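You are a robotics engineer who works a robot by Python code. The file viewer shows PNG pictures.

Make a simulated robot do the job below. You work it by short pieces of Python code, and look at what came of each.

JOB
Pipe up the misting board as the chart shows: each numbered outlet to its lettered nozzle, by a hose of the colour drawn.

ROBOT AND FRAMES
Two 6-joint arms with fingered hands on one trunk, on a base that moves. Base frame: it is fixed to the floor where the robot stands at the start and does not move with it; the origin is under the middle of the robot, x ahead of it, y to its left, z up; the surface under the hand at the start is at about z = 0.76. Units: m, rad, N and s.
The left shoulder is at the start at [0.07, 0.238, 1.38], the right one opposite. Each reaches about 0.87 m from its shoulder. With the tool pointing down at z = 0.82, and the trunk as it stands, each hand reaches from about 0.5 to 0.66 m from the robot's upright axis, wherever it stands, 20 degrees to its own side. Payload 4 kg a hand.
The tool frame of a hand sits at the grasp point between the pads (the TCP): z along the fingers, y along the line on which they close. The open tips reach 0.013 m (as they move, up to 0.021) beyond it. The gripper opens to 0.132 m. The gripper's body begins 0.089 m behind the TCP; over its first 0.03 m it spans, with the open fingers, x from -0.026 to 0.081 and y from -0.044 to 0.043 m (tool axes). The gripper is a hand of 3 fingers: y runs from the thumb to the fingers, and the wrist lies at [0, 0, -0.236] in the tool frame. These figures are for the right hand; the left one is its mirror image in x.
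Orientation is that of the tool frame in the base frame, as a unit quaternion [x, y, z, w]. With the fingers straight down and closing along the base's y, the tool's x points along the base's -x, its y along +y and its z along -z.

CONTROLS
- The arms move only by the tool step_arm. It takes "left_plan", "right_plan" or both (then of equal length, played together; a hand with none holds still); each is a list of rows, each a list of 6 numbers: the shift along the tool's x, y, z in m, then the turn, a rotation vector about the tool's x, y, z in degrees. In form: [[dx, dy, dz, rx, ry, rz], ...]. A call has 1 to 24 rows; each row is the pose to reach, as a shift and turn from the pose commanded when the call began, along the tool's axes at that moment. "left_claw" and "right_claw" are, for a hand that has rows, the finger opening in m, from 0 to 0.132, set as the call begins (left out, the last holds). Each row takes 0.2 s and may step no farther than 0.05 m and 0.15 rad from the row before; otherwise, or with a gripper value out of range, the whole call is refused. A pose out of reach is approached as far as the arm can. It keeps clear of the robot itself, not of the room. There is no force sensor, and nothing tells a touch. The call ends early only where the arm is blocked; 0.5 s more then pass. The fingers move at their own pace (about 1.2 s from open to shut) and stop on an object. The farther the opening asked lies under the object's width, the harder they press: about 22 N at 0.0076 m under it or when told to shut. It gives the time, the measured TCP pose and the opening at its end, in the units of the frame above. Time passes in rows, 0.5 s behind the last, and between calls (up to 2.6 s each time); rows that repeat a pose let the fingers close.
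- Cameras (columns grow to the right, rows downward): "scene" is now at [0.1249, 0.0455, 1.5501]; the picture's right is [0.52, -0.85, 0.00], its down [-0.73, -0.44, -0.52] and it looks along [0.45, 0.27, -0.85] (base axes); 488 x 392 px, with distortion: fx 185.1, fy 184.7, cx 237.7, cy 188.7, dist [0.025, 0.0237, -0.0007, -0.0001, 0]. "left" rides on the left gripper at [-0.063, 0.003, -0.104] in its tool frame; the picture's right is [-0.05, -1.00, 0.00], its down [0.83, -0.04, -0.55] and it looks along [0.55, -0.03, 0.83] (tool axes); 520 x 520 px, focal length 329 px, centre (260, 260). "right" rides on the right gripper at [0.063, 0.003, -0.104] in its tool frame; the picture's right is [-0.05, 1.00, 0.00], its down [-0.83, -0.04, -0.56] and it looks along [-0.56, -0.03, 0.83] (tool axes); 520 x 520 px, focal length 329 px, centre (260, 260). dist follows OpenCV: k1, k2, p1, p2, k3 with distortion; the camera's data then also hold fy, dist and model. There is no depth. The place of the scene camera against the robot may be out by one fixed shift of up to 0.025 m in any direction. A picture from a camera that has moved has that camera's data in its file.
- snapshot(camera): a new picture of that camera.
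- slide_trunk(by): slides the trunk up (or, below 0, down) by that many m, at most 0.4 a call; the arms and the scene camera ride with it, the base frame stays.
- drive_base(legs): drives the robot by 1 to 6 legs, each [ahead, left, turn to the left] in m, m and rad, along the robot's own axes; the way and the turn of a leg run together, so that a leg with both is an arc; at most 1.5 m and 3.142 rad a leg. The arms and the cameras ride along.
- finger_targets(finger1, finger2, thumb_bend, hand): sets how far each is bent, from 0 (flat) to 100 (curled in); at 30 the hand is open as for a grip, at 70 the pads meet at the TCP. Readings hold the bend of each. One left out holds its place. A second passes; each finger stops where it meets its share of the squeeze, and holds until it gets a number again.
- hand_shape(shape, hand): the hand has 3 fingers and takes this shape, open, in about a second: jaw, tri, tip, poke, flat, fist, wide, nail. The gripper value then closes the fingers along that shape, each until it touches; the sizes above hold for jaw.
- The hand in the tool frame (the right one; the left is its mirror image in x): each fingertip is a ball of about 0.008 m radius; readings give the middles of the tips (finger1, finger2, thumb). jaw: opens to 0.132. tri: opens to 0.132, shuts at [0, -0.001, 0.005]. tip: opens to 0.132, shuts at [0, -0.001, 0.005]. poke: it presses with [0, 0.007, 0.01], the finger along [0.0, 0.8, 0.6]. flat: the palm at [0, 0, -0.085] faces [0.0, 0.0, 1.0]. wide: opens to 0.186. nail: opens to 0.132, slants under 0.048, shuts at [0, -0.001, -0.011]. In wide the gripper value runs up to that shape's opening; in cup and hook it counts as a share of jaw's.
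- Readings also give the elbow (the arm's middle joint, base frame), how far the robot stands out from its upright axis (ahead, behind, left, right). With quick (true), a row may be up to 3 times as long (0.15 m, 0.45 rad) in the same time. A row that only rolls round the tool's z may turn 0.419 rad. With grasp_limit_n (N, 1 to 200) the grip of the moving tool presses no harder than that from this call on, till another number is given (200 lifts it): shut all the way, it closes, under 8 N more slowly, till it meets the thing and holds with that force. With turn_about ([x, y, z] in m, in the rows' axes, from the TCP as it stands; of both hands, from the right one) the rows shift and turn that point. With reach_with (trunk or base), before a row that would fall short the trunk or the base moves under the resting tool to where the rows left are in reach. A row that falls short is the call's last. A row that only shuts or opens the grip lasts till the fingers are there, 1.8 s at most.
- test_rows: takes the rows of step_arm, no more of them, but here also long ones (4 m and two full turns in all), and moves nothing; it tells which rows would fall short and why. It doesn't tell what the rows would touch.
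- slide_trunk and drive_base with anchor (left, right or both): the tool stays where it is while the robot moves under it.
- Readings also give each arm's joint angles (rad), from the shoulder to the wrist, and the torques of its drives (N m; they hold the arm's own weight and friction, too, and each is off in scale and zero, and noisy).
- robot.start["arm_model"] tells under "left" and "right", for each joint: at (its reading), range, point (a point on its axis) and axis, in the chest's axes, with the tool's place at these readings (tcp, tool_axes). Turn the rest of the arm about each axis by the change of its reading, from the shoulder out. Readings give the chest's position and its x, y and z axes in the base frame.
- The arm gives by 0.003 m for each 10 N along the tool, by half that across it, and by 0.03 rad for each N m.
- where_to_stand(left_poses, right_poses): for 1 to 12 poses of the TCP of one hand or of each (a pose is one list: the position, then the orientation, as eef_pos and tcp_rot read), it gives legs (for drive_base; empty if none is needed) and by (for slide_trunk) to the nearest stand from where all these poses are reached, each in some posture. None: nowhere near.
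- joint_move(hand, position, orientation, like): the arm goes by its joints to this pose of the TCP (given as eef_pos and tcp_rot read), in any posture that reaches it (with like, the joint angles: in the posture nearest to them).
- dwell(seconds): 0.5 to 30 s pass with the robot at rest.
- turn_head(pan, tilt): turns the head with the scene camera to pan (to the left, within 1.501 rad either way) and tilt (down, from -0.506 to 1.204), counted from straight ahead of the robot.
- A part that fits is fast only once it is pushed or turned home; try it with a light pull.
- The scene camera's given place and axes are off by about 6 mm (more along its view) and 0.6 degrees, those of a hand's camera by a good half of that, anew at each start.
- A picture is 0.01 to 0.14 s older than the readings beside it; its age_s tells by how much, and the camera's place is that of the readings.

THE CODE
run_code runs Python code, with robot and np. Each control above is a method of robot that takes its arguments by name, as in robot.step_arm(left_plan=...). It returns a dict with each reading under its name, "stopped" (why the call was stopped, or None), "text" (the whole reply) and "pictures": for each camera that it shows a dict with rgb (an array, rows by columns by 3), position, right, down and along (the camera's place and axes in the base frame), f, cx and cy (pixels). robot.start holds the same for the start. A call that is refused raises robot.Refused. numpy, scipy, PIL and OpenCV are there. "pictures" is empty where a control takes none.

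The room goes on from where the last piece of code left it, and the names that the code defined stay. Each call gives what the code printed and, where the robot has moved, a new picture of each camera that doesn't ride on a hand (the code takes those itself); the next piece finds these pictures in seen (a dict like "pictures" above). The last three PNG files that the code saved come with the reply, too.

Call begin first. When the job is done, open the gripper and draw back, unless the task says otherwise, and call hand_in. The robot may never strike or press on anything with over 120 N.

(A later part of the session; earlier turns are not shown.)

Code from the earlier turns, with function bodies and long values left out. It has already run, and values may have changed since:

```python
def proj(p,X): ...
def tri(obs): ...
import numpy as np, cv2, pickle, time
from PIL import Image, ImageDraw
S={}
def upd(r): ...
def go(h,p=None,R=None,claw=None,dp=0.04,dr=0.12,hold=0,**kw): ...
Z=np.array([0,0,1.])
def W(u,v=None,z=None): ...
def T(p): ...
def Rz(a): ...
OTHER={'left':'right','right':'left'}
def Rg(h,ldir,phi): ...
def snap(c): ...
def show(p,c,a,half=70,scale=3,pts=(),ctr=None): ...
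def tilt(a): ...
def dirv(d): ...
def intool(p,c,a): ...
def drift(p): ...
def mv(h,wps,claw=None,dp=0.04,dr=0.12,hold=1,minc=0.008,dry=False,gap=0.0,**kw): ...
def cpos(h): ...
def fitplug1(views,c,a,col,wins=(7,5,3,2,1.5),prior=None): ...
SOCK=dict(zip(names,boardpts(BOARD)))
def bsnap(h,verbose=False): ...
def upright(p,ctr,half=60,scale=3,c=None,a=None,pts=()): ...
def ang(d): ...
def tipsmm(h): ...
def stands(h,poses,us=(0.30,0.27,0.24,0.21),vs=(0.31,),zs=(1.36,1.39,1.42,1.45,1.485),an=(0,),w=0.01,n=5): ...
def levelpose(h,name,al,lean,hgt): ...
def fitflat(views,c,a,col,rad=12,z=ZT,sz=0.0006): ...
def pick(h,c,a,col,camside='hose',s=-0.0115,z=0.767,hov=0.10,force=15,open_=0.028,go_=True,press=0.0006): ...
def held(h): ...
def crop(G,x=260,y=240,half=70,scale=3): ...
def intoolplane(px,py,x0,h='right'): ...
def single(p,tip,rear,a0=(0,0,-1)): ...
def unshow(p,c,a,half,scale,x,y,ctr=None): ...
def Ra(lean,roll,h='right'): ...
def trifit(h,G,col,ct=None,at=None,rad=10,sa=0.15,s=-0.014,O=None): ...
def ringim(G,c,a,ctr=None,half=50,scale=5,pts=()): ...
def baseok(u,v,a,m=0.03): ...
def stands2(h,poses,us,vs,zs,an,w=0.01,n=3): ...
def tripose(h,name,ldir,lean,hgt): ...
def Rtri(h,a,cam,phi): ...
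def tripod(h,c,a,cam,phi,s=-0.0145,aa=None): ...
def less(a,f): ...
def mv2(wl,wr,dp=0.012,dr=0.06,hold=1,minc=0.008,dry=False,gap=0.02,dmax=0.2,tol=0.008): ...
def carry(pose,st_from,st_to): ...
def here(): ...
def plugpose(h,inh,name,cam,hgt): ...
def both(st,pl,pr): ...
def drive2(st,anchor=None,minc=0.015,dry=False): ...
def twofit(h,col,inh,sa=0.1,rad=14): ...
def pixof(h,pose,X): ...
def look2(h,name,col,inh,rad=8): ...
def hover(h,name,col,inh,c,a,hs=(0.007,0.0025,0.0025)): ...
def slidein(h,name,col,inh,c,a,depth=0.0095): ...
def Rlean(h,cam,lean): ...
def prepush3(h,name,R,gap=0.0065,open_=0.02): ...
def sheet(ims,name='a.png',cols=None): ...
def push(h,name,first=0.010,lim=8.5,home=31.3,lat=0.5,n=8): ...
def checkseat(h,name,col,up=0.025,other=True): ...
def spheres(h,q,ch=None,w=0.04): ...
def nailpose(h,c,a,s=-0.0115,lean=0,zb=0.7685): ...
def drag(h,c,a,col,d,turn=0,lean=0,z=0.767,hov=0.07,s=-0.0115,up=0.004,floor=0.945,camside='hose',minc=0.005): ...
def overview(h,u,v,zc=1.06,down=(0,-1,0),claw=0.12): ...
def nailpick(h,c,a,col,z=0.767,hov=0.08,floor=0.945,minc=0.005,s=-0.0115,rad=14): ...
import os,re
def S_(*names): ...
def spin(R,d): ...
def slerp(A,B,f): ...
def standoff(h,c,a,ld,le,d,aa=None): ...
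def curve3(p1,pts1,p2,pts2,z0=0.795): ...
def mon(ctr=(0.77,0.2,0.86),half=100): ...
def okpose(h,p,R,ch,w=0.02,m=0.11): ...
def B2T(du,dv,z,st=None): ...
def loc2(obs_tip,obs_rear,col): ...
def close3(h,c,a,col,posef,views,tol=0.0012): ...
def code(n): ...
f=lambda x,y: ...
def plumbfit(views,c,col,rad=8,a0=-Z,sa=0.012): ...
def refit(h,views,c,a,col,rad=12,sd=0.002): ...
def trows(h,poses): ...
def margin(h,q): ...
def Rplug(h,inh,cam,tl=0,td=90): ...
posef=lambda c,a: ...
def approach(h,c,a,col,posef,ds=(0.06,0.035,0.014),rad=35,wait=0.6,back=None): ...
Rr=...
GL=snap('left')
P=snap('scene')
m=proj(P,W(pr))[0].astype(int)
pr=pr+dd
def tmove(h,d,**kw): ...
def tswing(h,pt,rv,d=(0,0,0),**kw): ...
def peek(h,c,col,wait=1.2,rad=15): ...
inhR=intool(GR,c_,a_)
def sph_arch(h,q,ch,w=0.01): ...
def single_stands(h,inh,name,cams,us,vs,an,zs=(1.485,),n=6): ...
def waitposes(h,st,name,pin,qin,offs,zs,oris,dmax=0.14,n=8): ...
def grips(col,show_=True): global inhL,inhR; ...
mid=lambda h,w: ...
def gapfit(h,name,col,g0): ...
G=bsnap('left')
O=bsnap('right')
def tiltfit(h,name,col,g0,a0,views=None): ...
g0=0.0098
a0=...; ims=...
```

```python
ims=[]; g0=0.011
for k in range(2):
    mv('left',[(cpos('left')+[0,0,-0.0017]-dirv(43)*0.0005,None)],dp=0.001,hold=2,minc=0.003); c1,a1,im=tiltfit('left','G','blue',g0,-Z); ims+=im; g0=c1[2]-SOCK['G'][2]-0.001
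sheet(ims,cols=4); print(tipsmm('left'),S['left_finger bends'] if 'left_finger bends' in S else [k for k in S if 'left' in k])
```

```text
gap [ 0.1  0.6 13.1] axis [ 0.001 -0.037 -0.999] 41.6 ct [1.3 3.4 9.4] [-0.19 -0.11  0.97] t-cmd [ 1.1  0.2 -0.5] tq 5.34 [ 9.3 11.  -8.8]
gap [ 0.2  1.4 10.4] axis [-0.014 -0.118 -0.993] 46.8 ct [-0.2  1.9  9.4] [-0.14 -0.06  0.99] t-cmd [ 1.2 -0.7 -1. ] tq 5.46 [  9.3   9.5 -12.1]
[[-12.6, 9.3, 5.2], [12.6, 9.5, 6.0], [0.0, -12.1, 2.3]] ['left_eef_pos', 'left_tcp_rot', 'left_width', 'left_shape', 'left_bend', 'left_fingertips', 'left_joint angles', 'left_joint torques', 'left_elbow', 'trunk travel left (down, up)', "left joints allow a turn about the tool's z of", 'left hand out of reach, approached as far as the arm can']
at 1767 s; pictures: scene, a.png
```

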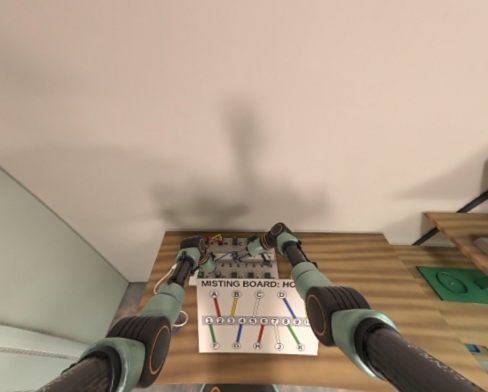

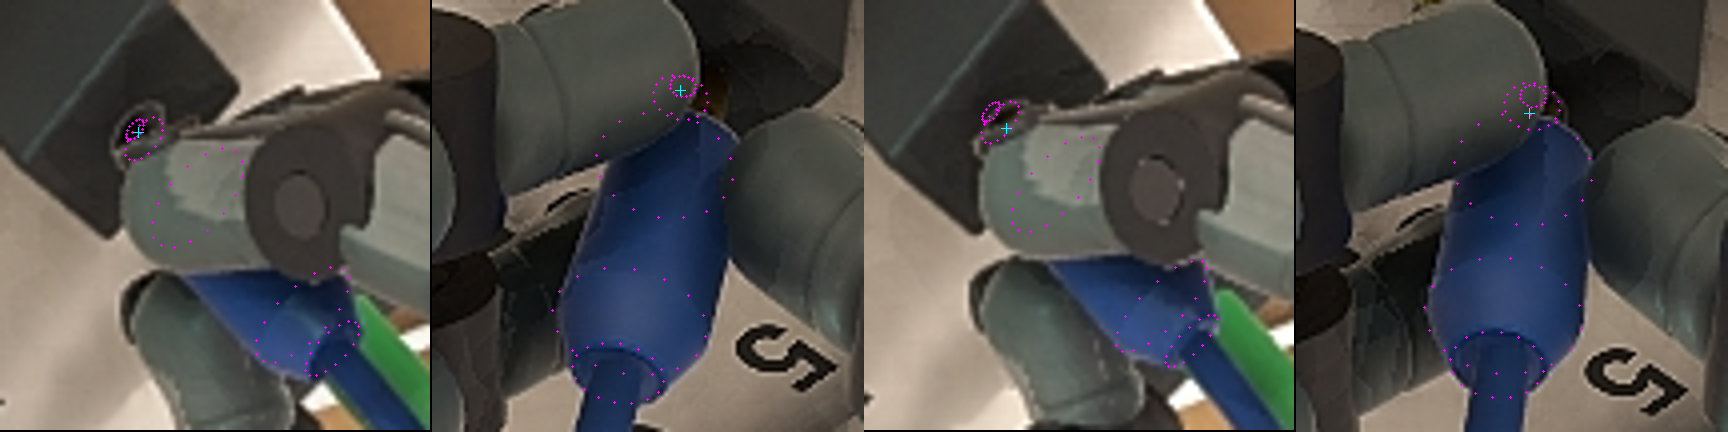

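```python
mv('left',[(cpos('left')+[-0.0002,-0.0015,-0.0014],None)],dp=0.001,hold=2,minc=0.003); c1,a1,ims=tiltfit('left','G','blue',0.0093,less(a1,0.3)); g0=c1[2]-SOCK['G'][2]
if g0<0.0098 and tilt(a1)[0]<6:
    upd(robot.finger_targets(finger1=67,finger2=67,thumb_bend=66,hand='left')); c1,a1,im=tiltfit('left','G','blue',g0,a1); ims+=im; g0=c1[2]-SOCK['G'][2]
sheet(ims,cols=4)
```

```text
gap [-0.8 -0.   9.4] axis [ 0.069  0.    -0.998] 33.8 ct [-0.6  3.8 10. ] [-0.19 -0.19  0.96] t-cmd [ 2.1  0.3 -0.2] tq 4.25 [12.1 11.7 -6.7]
gap [ 1.  -0.5  8.3] axis [-0.093  0.071 -0.993] 25.3 ct [ 0.8  1.8 10.8] [-0.33 -0.09  0.94] t-cmd [ 1.5 -0.1 -0.6] tq 5.72 [ 13.2  14.  -15.7]
at 1770 s; pictures: scene, a.png
```

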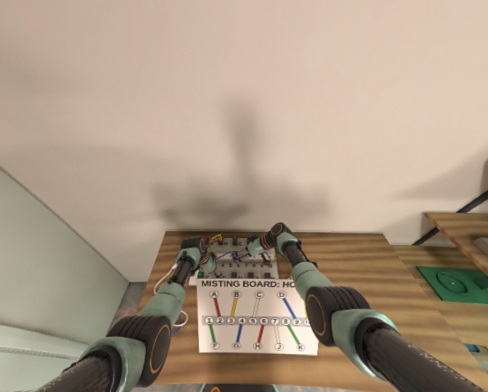

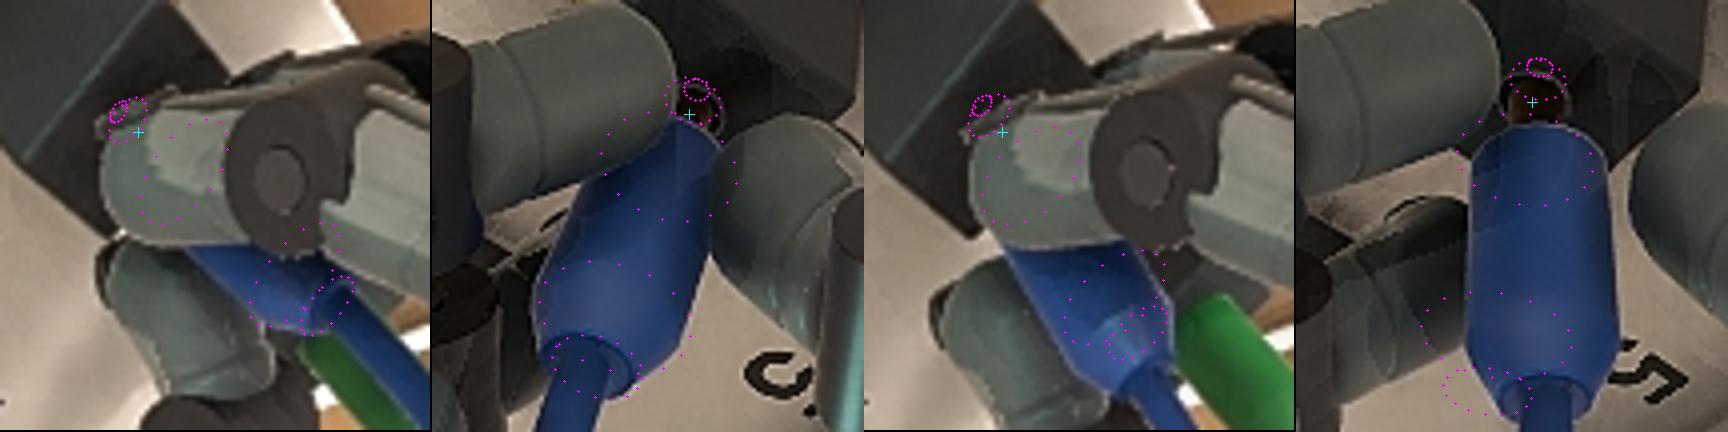

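```python
G=bsnap('left'); O=bsnap('right')
X,r=tri([(G,*(proj(G,W(c1-0.008*a1))[0].astype(int)-54+np.array([1545-1296,402])/4)),(O,*(proj(O,W(SOCK['G']+[0,0,0.018]))[0].astype(int)-43+np.array([1143-864,385])/5))]); rear=T(X)-SOCK['G']; print(rear*1000,r)
a0=-rear/np.linalg.norm(rear); c1,a1,ims=tiltfit('left','G','blue',np.linalg.norm(rear)-0.028,a0)
sheet(ims+[Image.fromarray(G['rgb']),Image.fromarray(O['rgb'])],cols=2)
```

```text
[ 7.0908  3.0576 38.8436] [array([0.8, 0.7]), array([ 0.2, -0.6])]
gap [ 1.9  0.9 10.8] axis [-0.168 -0.057 -0.984] 82.1 ct [0.8 0.5 8. ] [-0.27  0.04  0.96] t-cmd [ 1.5 -0.1 -0.6] tq 5.72 [ 13.2  14.  -15.7]
at 1770 s; pictures: a.png
```

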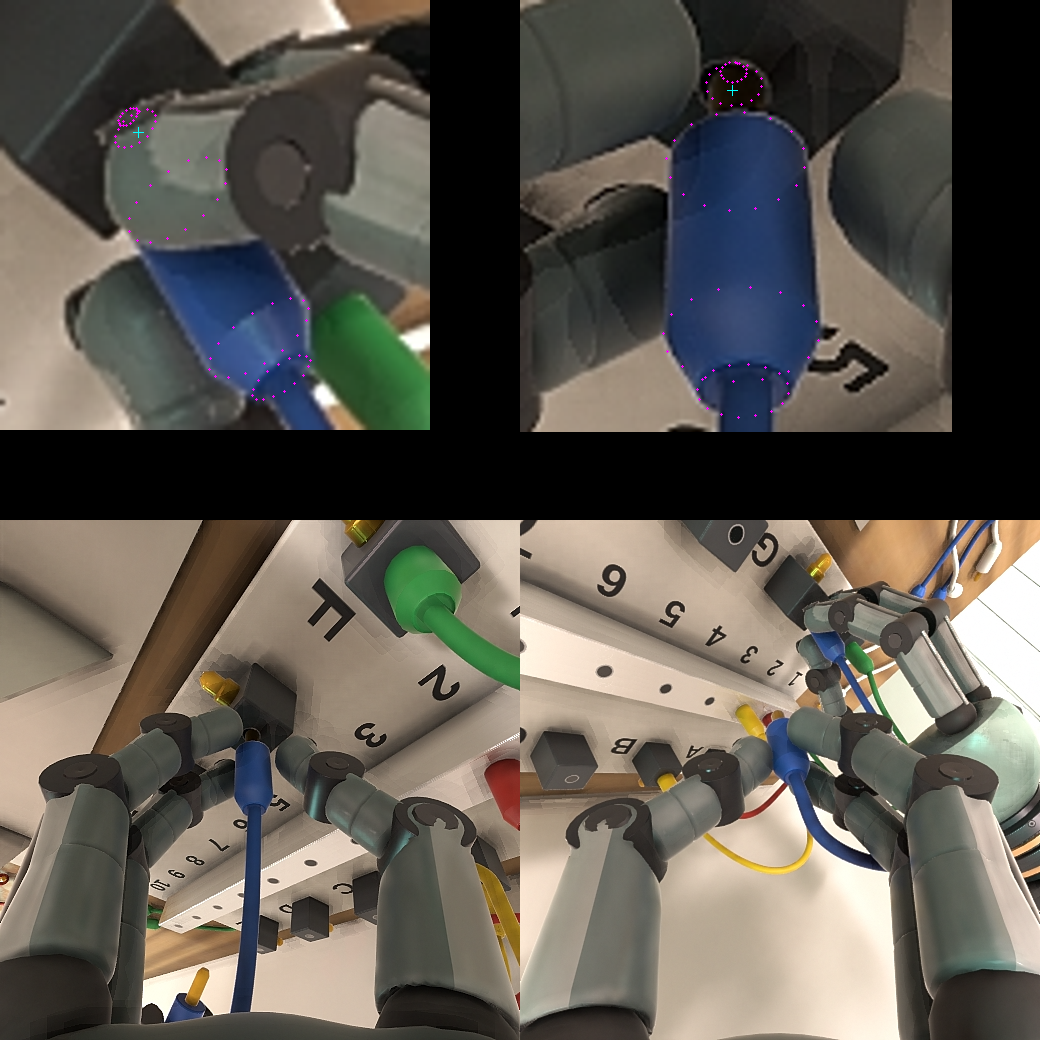

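```python
def groove_to(h,c,a,s,y0=0.002,G=None):
    G=G or bsnap(h); t,R=G['tool']; return (c+s*a)-T(t+R@np.array([0,y0,0.0047]))
ims=[]
upd(robot.finger_targets(finger1=64.5,finger2=64.5,thumb_bend=65,hand='left'))
for s in (-0.016,-0.030):
    d=groove_to('left',c1,a1,s,y0=0.002); print('move',d*1000); mv('left',[(cpos('left')+d,None)],dp=0.004,hold=2,minc=0.003); c1,a1,im=tiltfit('left','G','blue',c1[2]-SOCK['G'][2],a1); ims+=im
    if tilt(a1)[0]>16: break
sheet(ims,cols=4)
```

```text
move [ 4.2862 -0.0802 12.6015]
gap [ 3.1 -1.1 12.6] axis [-0.225  0.093 -0.97 ] 96.4 ct [-2.5  3.6 18.1] [-0.42  0.    0.91] t-cmd [ 2.6 -0.3 -1.3] tq 5.41 [ 17.7  17.6 -16.4]
move [ 4.2041 -5.1886 15.7704]
gap [ 2.5 -1.9 12.2] axis [-0.192  0.153 -0.969] 94.1 ct [-12.2   2.9  33. ] [-0.45 -0.05  0.89] t-cmd [ 2.4 -0.1 -0.9] tq 5.41 [ 17.7  17.6 -16.4]
at 1774 s; pictures: scene, a.png
```

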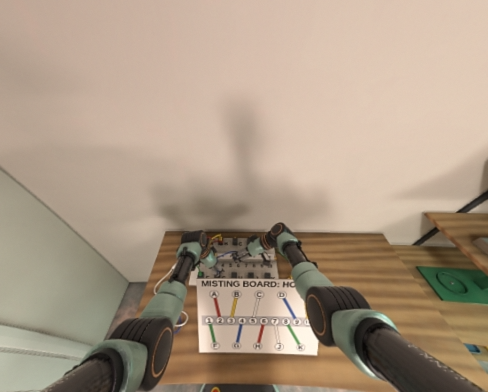

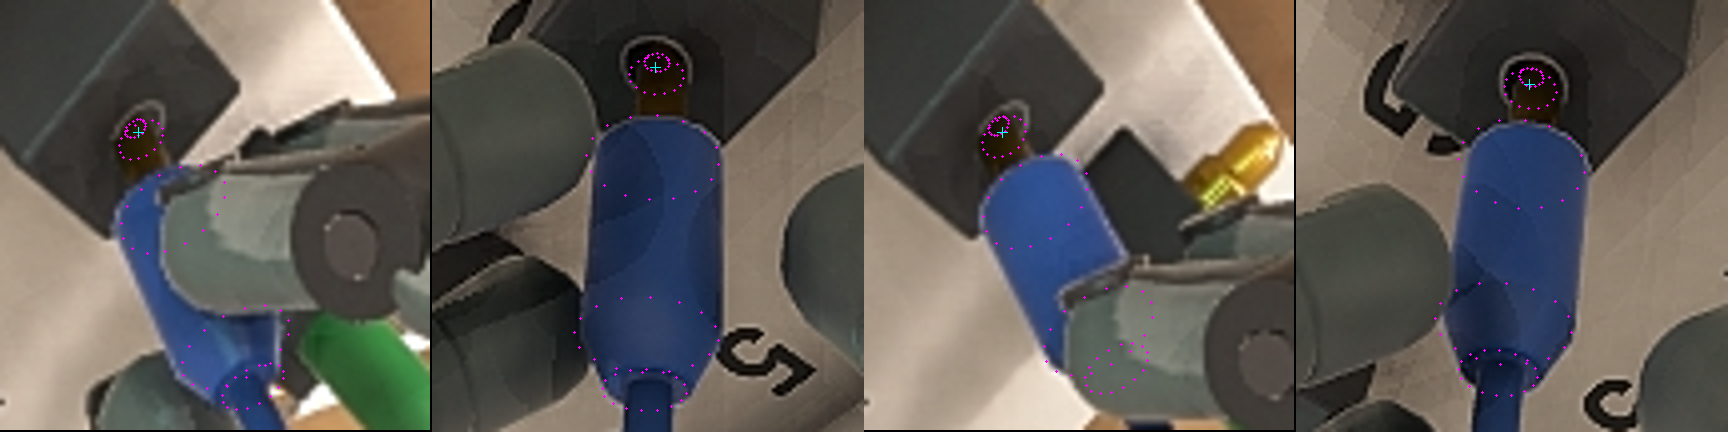

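```python
ims=[]
mv('left',[(cpos('left')+groove_to('left',c1,a1,-0.029,y0=0.001)+dirv(140)*0.002,None)],dp=0.003,hold=1,minc=0.003)
for k in range(2):
    mv('right',[(cpos('right')+[-0.005,0.009,-0.008],None)],dp=0.004,hold=2,gap=0.026); c1,a1,im=tiltfit('left','G','blue',c1[2]-SOCK['G'][2],a1); ims+=im
    d=groove_to('left',c1,a1,-0.029,y0=0.001)+dirv(ang(a1))*0.0015; print('follow',d*1000); mv('left',[(cpos('left')+d,None)],dp=0.003,hold=1,minc=0.003)
sheet(ims,cols=4); print(cpos('right'),cpos('left'))
```

```text
gap [ 2.2 -1.3 11.2] axis [-0.186  0.122 -0.975] 102.5 ct [-12.1  -1.5  31.6] [-0.42 -0.04  0.91] t-cmd [ 2.3 -0.2 -0.9] tq 6.1 [ 17.7  17.6 -16.4]
follow [-0.1511  1.2198 -0.7558]
gap [ 2.1 -1.4 11.2] axis [-0.186  0.122 -0.975] 1.0 ct [-11.   -0.6  31.8] [-0.42 -0.04  0.91] t-cmd [ 2.5 -0.2 -0.3] tq 5.63 [ 17.7  17.6 -16.4]
follow [-0.137  -0.1847 -0.6471]
[0.645 0.266 0.889] [0.6218 0.3358 0.8494]
at 1779 s; pictures: scene, a.png
```

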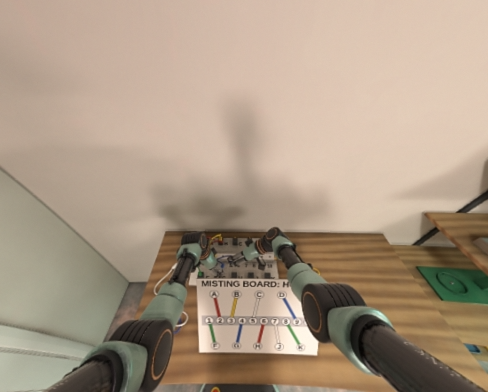

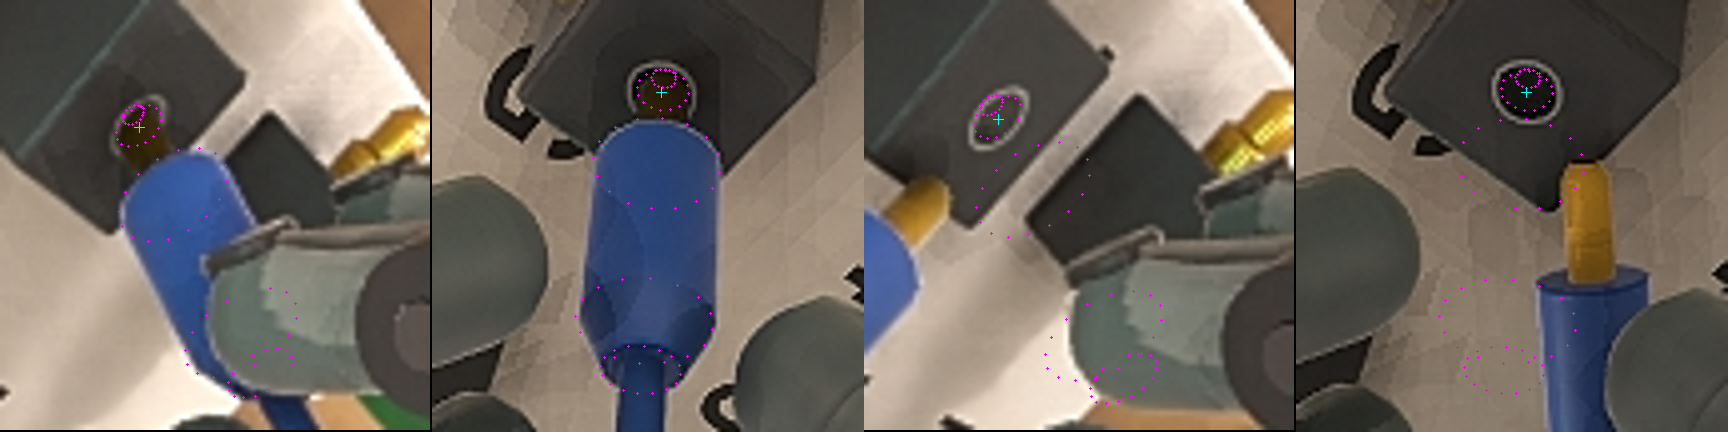

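```python
ims=[Image.fromarray(snap('right')['rgb']),Image.fromarray(snap('left')['rgb'])]
go('left',claw=0.035,hold=0,grasp_limit_n=20)
mv('left',[(cpos('left')+dirv(125)*0.012+[0,0,0.03],None),(cpos('left')+dirv(110)*0.03+[0,0,0.12],None)],dp=0.012,hold=1,minc=0.003)
GR=snap('right'); ims+=[Image.fromarray(GR['rgb'])]; sheet(ims); print(trifit('right',GR,'blue',*inhR)[2])
```

```text
{'n': [35], 'med': 0.34, 'score': 26.7, 's': -0.016, 'ct': array([ 2.8,  1.7, 20.3]), 'at': array([ 0.179, -0.151,  0.972])}
at 1783 s; pictures: scene, a.png
```

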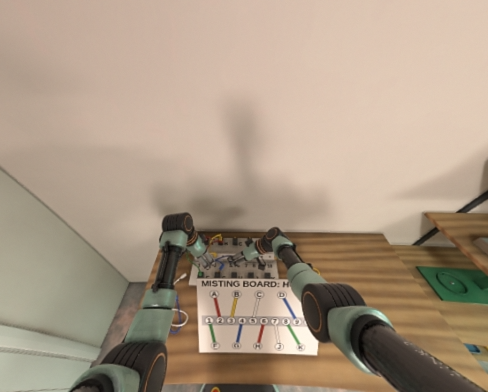

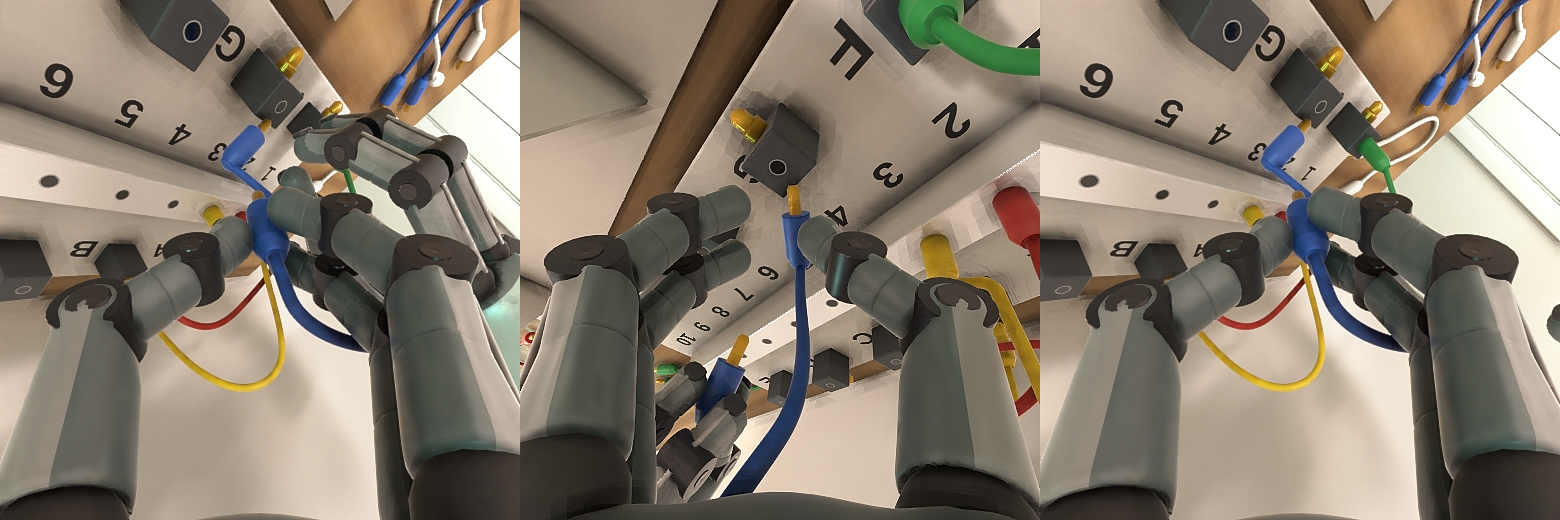

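```python
for sh in ('tri','tip','jaw'):
    r=upd(robot.hand_shape(shape=sh,hand='left'))
    for w in (0.02,0.006):
        go('left',claw=w,hold=3,grasp_limit_n=20); print(sh,w,tipsmm('left'),S['left_bend'],S['left_width'])
print(S['right_bend'],S['right_width'],tipsmm('right'))
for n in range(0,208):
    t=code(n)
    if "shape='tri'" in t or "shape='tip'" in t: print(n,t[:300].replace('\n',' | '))
```

```text
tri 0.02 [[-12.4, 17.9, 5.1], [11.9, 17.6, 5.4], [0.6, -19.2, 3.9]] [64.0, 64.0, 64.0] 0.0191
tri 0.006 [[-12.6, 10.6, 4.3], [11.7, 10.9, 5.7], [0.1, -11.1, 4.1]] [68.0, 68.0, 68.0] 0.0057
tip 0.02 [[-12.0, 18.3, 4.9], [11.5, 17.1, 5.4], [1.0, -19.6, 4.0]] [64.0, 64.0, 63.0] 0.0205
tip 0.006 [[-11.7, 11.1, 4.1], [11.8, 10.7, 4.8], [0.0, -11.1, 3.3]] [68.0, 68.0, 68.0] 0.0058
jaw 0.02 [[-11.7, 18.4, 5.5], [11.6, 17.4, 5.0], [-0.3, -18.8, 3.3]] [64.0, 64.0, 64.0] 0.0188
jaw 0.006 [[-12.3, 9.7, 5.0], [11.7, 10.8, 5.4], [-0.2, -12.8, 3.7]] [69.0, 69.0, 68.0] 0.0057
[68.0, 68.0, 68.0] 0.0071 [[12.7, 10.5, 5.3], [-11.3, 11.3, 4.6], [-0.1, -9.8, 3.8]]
at 1799 s; pictures: scene
```

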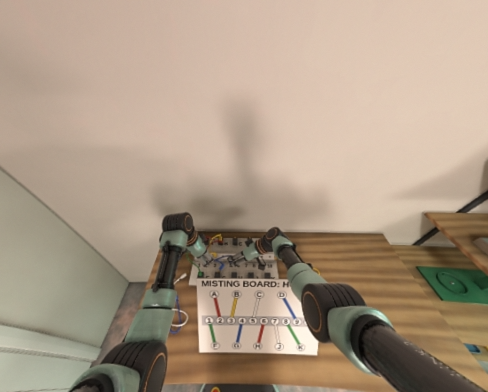

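```python
go('left',claw=0.032,hold=0)
mv('left',[(np.array([0.66,0.40,1.06]),Rg('left',-66,34))],dp=0.025,dr=0.08,hold=0)
mv('right',[(cpos('right')+[0.01,0.0,0.07],None),(np.array([0.69,0.20,1.06]),Rg('right',80,38)@Rz(30)),(np.array([0.73,0.15,1.13]),Rplug('right',inhR,-112,5,140))],dp=0.012,dr=0.06,hold=0)
drive2((0.063,0.235,1.485,0))
ok=False
for du,dv in ((0.695,-0.085),(0.695,-0.095),(0.695,-0.105)):
    pr=B2T(du,dv,1.17); Rr=Rplug('right',inhR,-104,15,140)
    if mv('right',[(pr,Rr)],dry=True): ok=True; break
mv('right',[(pr,Rr)],dp=0.01,dr=0.04,hold=2); upd(robot.dwell(seconds=1.0))
GL=snap('left'); GR=snap('right'); P=snap('scene'); m=proj(P,W(pr))[0].astype(int); print(pr,m)
sheet([Image.fromarray(GL['rgb']),Image.fromarray(GR['rgb']),crop(P,m[0]-5,m[1]+5,35,7.4)])
```

```text
right err 0.0000 margin 0.07 clear 0.048 chart armgap 0.107 q [ 0.73 -0.24  0.    1.22  0.01 -1.94 -2.6 ]
Traceback (most recent call last):
  File "code366", line 3, in <module>
    mv('right',[(cpos('right')+[0.01,0.0,0.07],None),(np.array([0.69,0.20,1.06]),Rg('right',80,38)@Rz(30)),(np.array([0.73,0.15,1.13]),Rplug('right',inhR,-112,5,140))],dp=0.012,dr=0.06,hold=0)
    ~~^^^^^^^^^^^^^^^^^^^^^^^^^^^^^^^^^^^^^^^^^^^^^^^^^^^^^^^^^^^^^^^^^^^^^^^^^^^^^^^^^^^^^^^^^^^^^^^^^^^^^^^^^^^^^^^^^^^^^^^^^^^^^^^^^^^^^^^^^^^^^^^^^^^^^^^^^^^^^^^^^^^^^^^^^^^^^^^^^^^^^^^^^^
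Stop: plan refused
at 1802 s; pictures: scene
```

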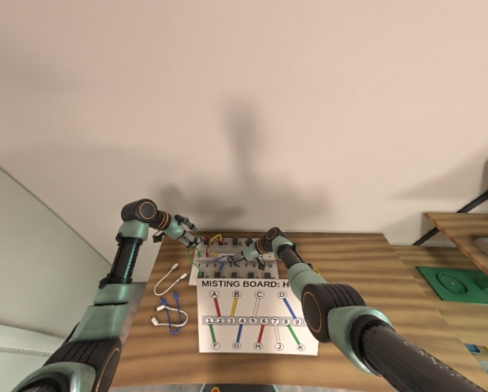

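```python
mv('right',[(cpos('right')+[0.015,-0.005,0.07],None),(np.array([0.70,0.20,1.04]),Rg('right',80,38)@Rz(30)),(np.array([0.755,0.145,1.09]),Rplug('right',inhR,-112,6,140))],dp=0.012,dr=0.06,hold=0)
drive2((0.063,0.235,1.485,0))
ok=False
for du,dv in ((0.695,-0.085),(0.695,-0.095),(0.695,-0.105)):
    pr=B2T(du,dv,1.17); Rr=Rplug('right',inhR,-104,15,140)
    if mv('right',[(pr,Rr)],dry=True): ok=True; break
mv('right',[(pr,Rr)],dp=0.01,dr=0.04,hold=2); upd(robot.dwell(seconds=1.0))
GL=snap('left'); GR=snap('right'); P=snap('scene'); m=proj(P,W(pr))[0].astype(int); print(pr,m)
sheet([Image.fromarray(GL['rgb']),Image.fromarray(GR['rgb']),crop(P,m[0]-5,m[1]+5,35,7.4)])
```

```text
at [ 0.063  0.235  1.484 -0.172]
right err 0.0000 margin 0.17 clear 0.071 wall armgap 0.232 q [ 1.13 -0.23  0.    0.6  -0.05 -1.64 -2.72]
[0.7578 0.148  1.17  ] [259 190]
at 1817 s; pictures: scene, a.png
```

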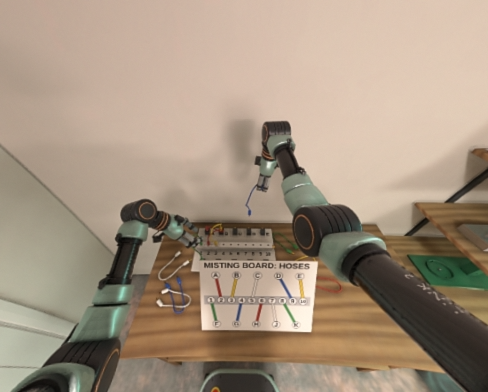

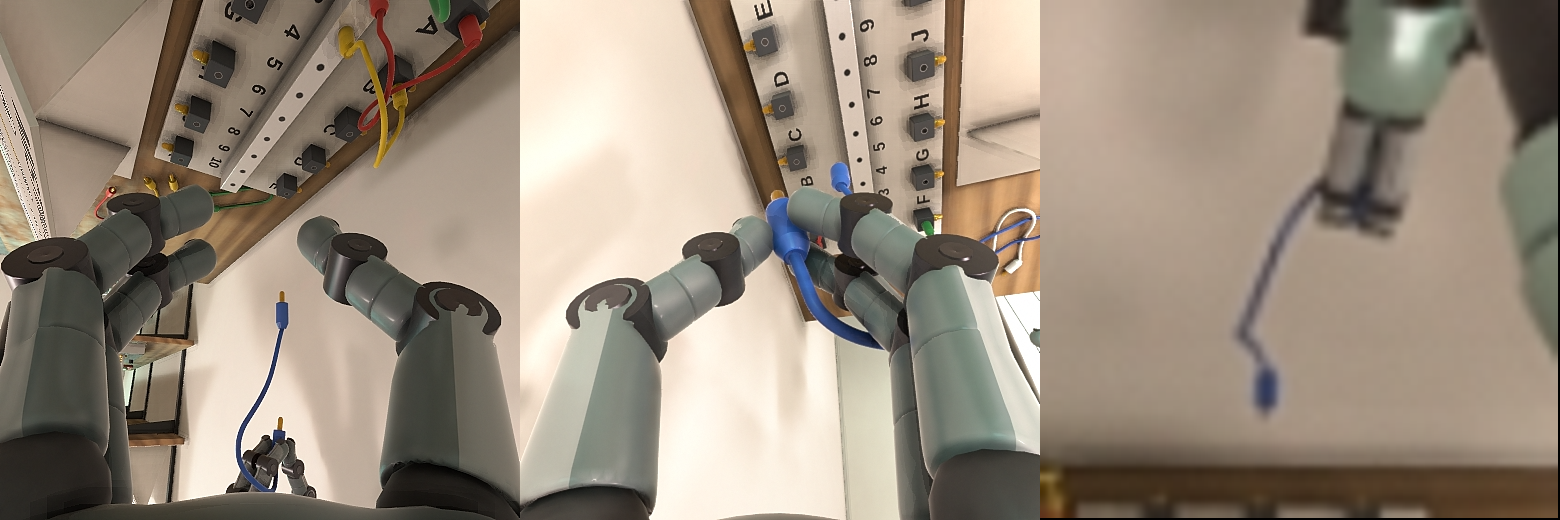

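```python
c_,a_,info=trifit('right',GR,'blue',*inhR); print(info); inhR=intool(GR,c_,a_)
X,r=tri([(GR,322,191),(GL,282,329)]); print('rear',T(X)-pr,r); cB=T(X)-[0,0,0.028]
LD,LE=-66,37; back=-dirv(LD)+[0,0,0.1]
for dd in ([0,0,0],[0,0.01,0],[-0.01,0.01,0],[-0.01,0.01,0.02]): print(dd,end=' '); both(tuple(np.round(here(),3).tolist()),posef(cB+dd,-Z),(pr+dd,Rr))
```

```text
{'n': [36], 'med': 0.23, 'score': 28.2, 's': -0.0163, 'ct': array([ 3.1,  1.6, 20.6]), 'at': array([ 0.195, -0.156,  0.968])}
rear [-0.0262  0.0481 -0.1224] [array([-0.3,  0.3]), array([-0.3, -0.1])]
[0, 0, 0] (0.063, 0.235, 1.483, -0.172) True L ([0.77, -0.24, 0.0, 0.7, 0.4, -1.15, -2.68], 0.13, 0.105, 'wall') R ([1.14, -0.23, 0.0, 0.59, -0.05, -1.64, -2.71], 0.17, 0.07, 'wall') gap 0.074 d 0.145
[0, 0.01, 0] (0.063, 0.235, 1.483, -0.172) True L ([0.76, -0.23, 0.0, 0.73, 0.41, -1.17, -2.69], 0.14, 0.105, 'wall') R ([1.15, -0.25, 0.0, 0.56, -0.06, -1.62, -2.7], 0.15, 0.07, 'wall') gap 0.074 d 0.145
[-0.01, 0.01, 0] (0.063, 0.235, 1.483, -0.172) True L ([0.7, -0.24, 0.0, 0.83, 0.39, -1.21, -2.68], 0.12, 0.115, 'wall') R ([1.08, -0.26, 0.0, 0.7, -0.08, -1.68, -2.71], 0.14, 0.08, 'wall') gap 0.074 d 0.145
[-0.01, 0.01, 0.02] (0.063, 0.235, 1.483, -0.172) True L ([0.69, -0.24, 0.0, 0.9, 0.37, -1.27, -2.64], 0.11, 0.115, 'wall') R ([1.1, -0.26, 0.0, 0.72, -0.07, -1.73, -2.7], 0.14, 0.08, 'wall') gap 0.074 d 0.145
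at 1817 s; pictures: none, as the robot has not moved
```

```python
def centre(h,c,col,tgt=-0.001,along=0.0,n=3,yt=0.0005):
    """servo the open hand onto a plumb plug; tgt<0: toward the camera-side finger"""
    sg=1 if h=='left' else -1
    for k in range(n+1):
        c,a,O,e=peek(h,c,col,wait=0.9); at=intool(O,c,a)[1]; nn=np.array([at[2],0,-at[0]]); d=nn*(e@nn-sg*tgt)+at*(e@at-along)+[0,e[1]-yt,0]
        if abs(d@nn)<0.0008 and abs(d[1])<0.0015 and abs(d@at)<0.002: return c,a,O,True
        if k<n: mv(h,[(cpos(h)+T(O['tool'][1]@d),None)],dp=0.006,hold=2)
    return c,a,O,False
def shut(h,col,at=None):
    ims=[]
    for w in (0.02,0.011,0.0055):
        go(h,claw=w,hold=2,grasp_limit_n=20); print(w,tipsmm(h),S[h+'_width']); ims.append(crop(snap(h),260,225,65,3))
    G=snap(h); c,a,info=trifit(h,G,col,at=at or [-0.27 if h=='left' else 0.27,-0.08,1]); print(info); ims.append(show(G,c,a,65,3))
    return intool(G,c,a),ims
c,a,views,ims=approach('left',cB,-Z,'blue',posef,back=back,ds=(0.04,0.015),rad=30)
c,a,O,ok=centre('left',c,'blue'); ims=[show(O,c,a,65,3)]
if ok: inhL,im=shut('left','blue'); ims+=im
sheet(ims+[Image.fromarray(O['rgb']).resize((390,390))],cols=3)
```

```text
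d 0.04 [0.7328 0.1962 1.0193] [-0.  0. -1.] 71.9 in tool [29.2 -4.7 29.1] [-0.6 -0.   0.8]
d 0.015 [0.7328 0.1948 1.0193] [-0.01  0.   -1.  ] 83.4 in tool [10.1 -0.   9.3] [-0.61 -0.    0.79]
[0.7333 0.1936 1.0188] off [10.8  0.1 10.5] across 14.9 along 1.8 [-0.6  0.   0.8] 82.0
[0.7337 0.1952 1.0197] off [0.1 0.4 0.6] across 0.4 along 0.4 [-0.6 -0.   0.8] 87.8
[0.7331 0.1954 1.0189] off [-1.2  0.8 -1.8] across -2.1 along -0.7 [-0.6 -0.   0.8] 91.0
[0.7336 0.1957 1.0197] off [-0.4  0.2 -0.2] across -0.5 along 0.0 [-0.6 -0.   0.8] 90.0
0.02 [[-11.8, 17.8, 5.1], [12.2, 17.5, 4.6], [0.2, -19.2, 3.9]] 0.019
0.011 [[-11.9, 12.9, 6.0], [11.7, 12.7, 5.4], [-0.3, -14.5, 3.8]] 0.0112
0.0055 [[-11.8, 8.9, 4.4], [11.5, 11.3, 4.7], [-0.8, -10.9, 3.0]] 0.0071
{'n': [41], 'med': 0.23, 'score': 35.9, 's': -0.0137, 'ct': array([-4.5,  0.2, 17.4]), 'at': array([-0.334, -0.095,  0.938])}
at 1835 s; pictures: scene, a.png
```

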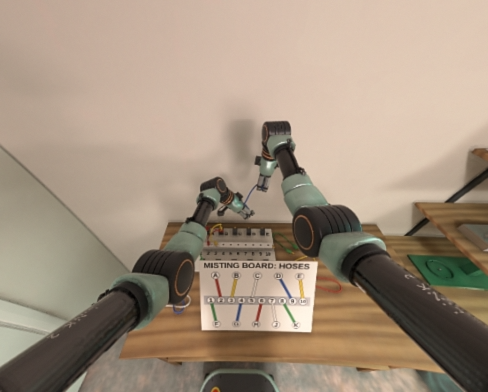

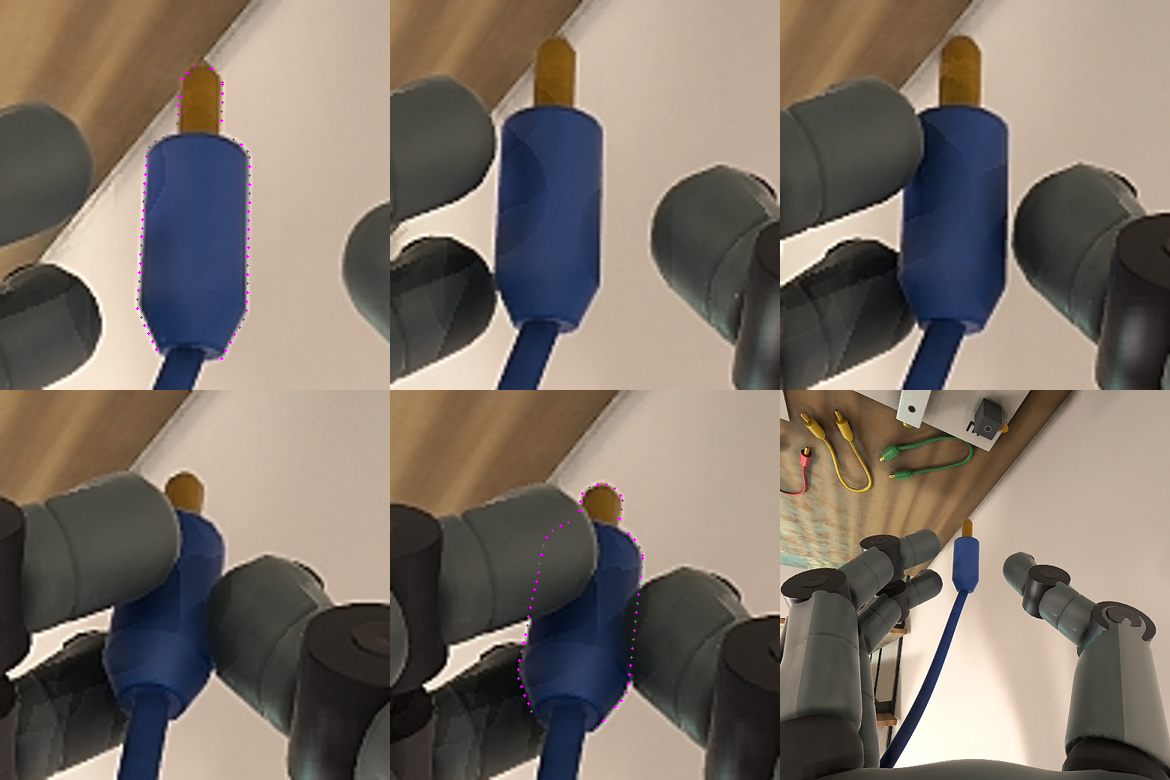

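```python
ims=[]
for f,t in ((68,70),(68,72)):
    upd(robot.finger_targets(finger1=f,finger2=f,thumb_bend=t,hand='left'))
    for k in range(2):
        G=snap('left'); c,a,info=trifit('left',G,'blue',*inhL); print(f,t,tipsmm('left'),S['left_bend'],S['left_width'],info['ct'],info['at'],info['s'],info['score']); ims.append(show(G,c,a,65,3))
        if k==0: upd(robot.dwell(seconds=2.0))
    if abs(S['left_fingertips'][0][1]-S['left_fingertips'][1][1])>0.005: break
sheet(ims)
```

```text
68 70 [[-12.5, 10.9, 3.7], [11.7, 11.9, 5.9], [0.0, -10.0, 4.0]] [69.0, 67.0, 69.0] 0.0082 [-4.1  1.1 18.9] [-0.277 -0.139  0.951] -0.0151 32.0
68 70 [[-12.5, 10.9, 3.7], [11.7, 11.9, 5.9], [0.0, -10.0, 4.0]] [69.0, 67.0, 69.0] 0.0082 [-4.   0.8 19. ] [-0.268 -0.146  0.952] -0.0152 32.8
68 72 [[-11.8, 12.9, 4.8], [12.1, 15.9, 6.1], [0.1, -3.4, 2.6]] [67.0, 65.0, 71.0] 0.0059 [-3.9  3.6 18.4] [-0.262 -0.244  0.934] -0.0149 27.5
68 72 [[-11.8, 12.9, 4.8], [12.1, 15.9, 6.1], [0.1, -3.4, 2.6]] [67.0, 65.0, 71.0] 0.0059 [-3.9  3.5 18.1] [-0.268 -0.249  0.931] -0.0146 26.5
at 1841 s; pictures: scene, a.png
```

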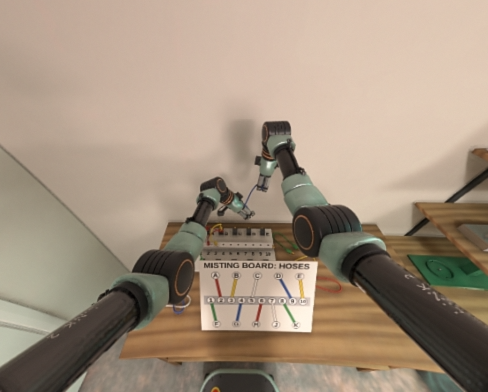

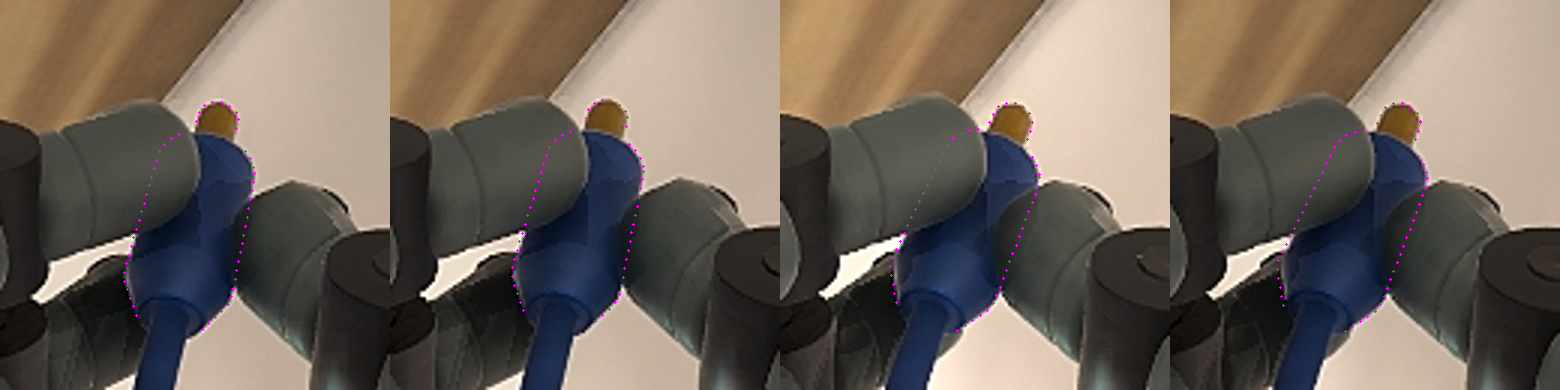

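```python
ims=[]
for f,t in ((70,70),(71.5,70.5)):
    upd(robot.finger_targets(finger1=f,finger2=f,thumb_bend=t,hand='left'))
    for k in range(2):
        G=snap('left'); c,a,info=trifit('left',G,'blue',*inhL); print(f,t,tipsmm('left'),S['left_bend'],S['left_width'],info['ct'],info['at'],info['s'],info['score']); ims.append(show(G,c,a,65,3))
        if k==0: upd(robot.dwell(seconds=2.0))
    if abs(S['left_fingertips'][0][1]-S['left_fingertips'][1][1])>0.005: break
sheet(ims)
```

```text
70 70 [[-11.9, 10.4, 5.4], [12.4, 11.4, 7.9], [-0.1, -7.8, 4.3]] [69.0, 67.0, 70.0] 0.0064 [-6.8  5.5 15.6] [-0.558 -0.209  0.803] -0.0123 14.8
70 70 [[-12.4, 8.3, 5.7], [12.2, 5.0, 6.9], [0.2, -10.1, 4.3]] [69.0, 71.0, 70.0] 0.0069 [-1.2  1.3 18.9] [-0.09  -0.224  0.97 ] -0.0138 15.0
71.5 70.5 [[-12.3, 5.1, 4.0], [12.1, 7.1, 5.1], [0.1, -9.9, 5.1]] [71.0, 70.0, 70.0] 0.004 [-2.4  2.1 17.6] [-0.185 -0.099  0.978] -0.013 6.6
71.5 70.5 [[-11.9, 4.4, 1.6], [12.1, 13.2, 4.7], [0.9, -9.6, 3.5]] [72.0, 67.0, 69.0] 0.0025 [-5.   4.4 18.6] [-0.341 -0.12   0.932] -0.0145 16.8
at 1848 s; pictures: scene, a.png
```

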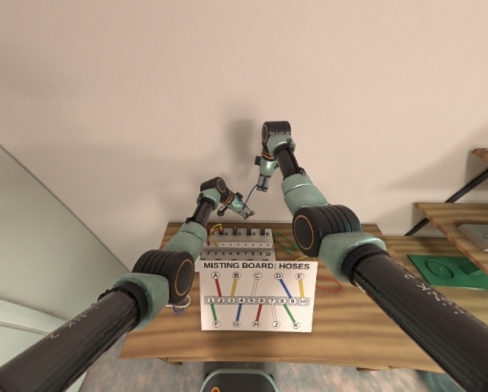

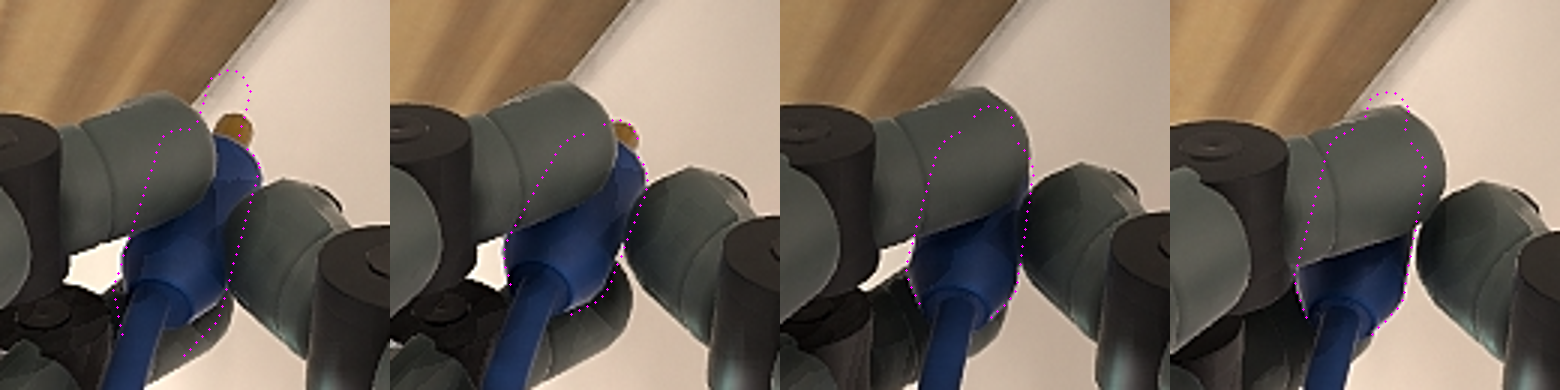

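```python
go('left',claw=0.032,hold=2,grasp_limit_n=20)
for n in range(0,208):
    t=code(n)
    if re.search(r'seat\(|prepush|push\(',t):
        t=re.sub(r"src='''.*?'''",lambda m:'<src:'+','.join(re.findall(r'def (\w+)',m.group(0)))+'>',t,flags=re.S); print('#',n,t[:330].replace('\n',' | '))
```

```text
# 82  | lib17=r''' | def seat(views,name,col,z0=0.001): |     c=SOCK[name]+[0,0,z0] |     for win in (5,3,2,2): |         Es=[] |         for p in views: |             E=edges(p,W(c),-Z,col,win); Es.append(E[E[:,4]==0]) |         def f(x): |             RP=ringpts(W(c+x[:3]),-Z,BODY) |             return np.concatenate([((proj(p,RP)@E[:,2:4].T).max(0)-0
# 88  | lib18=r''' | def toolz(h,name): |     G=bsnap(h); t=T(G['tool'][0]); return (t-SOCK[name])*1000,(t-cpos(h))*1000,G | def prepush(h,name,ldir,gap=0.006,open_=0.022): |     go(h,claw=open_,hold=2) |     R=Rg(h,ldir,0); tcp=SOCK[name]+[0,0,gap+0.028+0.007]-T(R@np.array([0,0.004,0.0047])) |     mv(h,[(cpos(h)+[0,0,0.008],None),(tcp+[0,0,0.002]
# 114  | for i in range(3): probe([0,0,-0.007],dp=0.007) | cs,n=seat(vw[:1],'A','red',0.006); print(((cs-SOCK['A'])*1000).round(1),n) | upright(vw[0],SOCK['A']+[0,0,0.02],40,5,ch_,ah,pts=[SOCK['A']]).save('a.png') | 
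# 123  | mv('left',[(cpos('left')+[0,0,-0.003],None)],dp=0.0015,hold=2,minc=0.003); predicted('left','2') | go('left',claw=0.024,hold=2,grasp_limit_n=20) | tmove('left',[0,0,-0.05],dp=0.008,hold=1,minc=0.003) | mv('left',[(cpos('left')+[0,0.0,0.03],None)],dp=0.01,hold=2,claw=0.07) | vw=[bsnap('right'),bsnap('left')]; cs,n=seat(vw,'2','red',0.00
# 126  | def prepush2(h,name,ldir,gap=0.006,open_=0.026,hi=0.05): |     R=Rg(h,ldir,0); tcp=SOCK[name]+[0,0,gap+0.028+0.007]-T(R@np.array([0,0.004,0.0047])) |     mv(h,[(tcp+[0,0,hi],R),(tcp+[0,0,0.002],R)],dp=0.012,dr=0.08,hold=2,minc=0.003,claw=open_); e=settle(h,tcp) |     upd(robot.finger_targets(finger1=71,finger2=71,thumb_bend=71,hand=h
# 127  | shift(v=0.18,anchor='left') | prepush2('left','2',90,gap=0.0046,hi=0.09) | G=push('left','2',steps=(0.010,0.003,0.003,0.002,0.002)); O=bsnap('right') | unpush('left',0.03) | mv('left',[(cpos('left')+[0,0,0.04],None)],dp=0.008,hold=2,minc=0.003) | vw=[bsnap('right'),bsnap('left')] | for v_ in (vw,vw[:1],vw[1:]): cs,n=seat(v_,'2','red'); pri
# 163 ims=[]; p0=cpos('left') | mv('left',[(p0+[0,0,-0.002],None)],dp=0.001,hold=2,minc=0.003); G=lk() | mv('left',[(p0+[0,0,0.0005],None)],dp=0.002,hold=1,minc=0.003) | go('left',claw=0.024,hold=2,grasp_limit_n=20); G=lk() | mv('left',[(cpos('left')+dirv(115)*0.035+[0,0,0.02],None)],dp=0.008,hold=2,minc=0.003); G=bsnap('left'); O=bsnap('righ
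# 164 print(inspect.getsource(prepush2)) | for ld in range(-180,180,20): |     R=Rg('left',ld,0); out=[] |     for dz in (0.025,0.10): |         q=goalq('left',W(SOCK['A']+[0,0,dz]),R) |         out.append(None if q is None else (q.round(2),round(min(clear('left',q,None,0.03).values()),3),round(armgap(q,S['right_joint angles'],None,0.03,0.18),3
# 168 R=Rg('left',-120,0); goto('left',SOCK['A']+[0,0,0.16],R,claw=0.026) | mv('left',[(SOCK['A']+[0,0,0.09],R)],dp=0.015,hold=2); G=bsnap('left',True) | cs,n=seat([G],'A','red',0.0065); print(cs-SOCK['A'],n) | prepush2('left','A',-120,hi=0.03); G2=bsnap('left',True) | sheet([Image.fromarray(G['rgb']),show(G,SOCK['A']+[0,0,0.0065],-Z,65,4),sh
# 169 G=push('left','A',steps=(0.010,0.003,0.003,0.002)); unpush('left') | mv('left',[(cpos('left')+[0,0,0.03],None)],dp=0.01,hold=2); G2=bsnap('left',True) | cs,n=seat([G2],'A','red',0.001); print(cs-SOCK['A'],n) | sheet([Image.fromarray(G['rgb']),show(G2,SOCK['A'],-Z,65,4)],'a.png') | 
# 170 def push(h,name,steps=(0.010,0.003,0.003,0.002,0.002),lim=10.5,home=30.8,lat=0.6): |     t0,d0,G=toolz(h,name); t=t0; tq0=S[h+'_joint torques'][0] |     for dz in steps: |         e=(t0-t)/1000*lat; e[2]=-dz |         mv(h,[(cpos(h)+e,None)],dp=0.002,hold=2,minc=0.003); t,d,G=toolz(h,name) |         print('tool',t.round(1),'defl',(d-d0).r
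at 1850 s; pictures: scene
```

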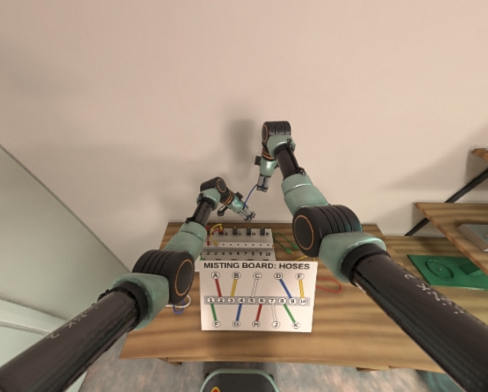

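```python
c,a,O,ok=centre('left',c,'blue',n=4,along=0.0015); ims=[show(O,c,a,65,3)]
if ok: inhL,im=shut('left','blue'); ims+=im
sheet(ims+[Image.fromarray(O['rgb']).resize((390,390))],cols=3)
```

```text
[0.7282 0.1891 1.0154] off [-0.   7.8  5.5] across 3.3 along 4.4 [-0.6 -0.   0.8] 3.8
[0.7217 0.1874 1.0121] off [-4.7  7.5  0.8] across -3.3 along 3.5 [-0.6 -0.   0.8] 4.1
[0.7161 0.1849 1.0115] off [-3.4  6.5  2.2] across -1.4 along 3.8 [-0.6  0.   0.8] 3.0
OFF left None [3.8 0.4 4.4] [-0.05  0.11 -0.14] ["left hand out of reach, approached as far as the arm can: row 2 (row 2: the arm would meet the robot's body; short by 0.006 m and 0.0 rad)"]
Traceback (most recent call last):
  File "code373", line 1, in <module>
    c,a,O,ok=centre('left',c,'blue',n=4,along=0.0015); ims=[show(O,c,a,65,3)]
             ~~~~~~^^^^^^^^^^^^^^^^^^^^^^^^^^^^^^^^^^
  File "code369", line 7, in centre
    if k<n: mv(h,[(cpos(h)+T(O['tool'][1]@d),None)],dp=0.006,hold=2)
            ~~^^^^^^^^^^^^^^^^^^^^^^^^^^^^^^^^^^^^^^^^^^^^^^^^^^^^^^
Stop: move off
at 1859 s; pictures: scene
```

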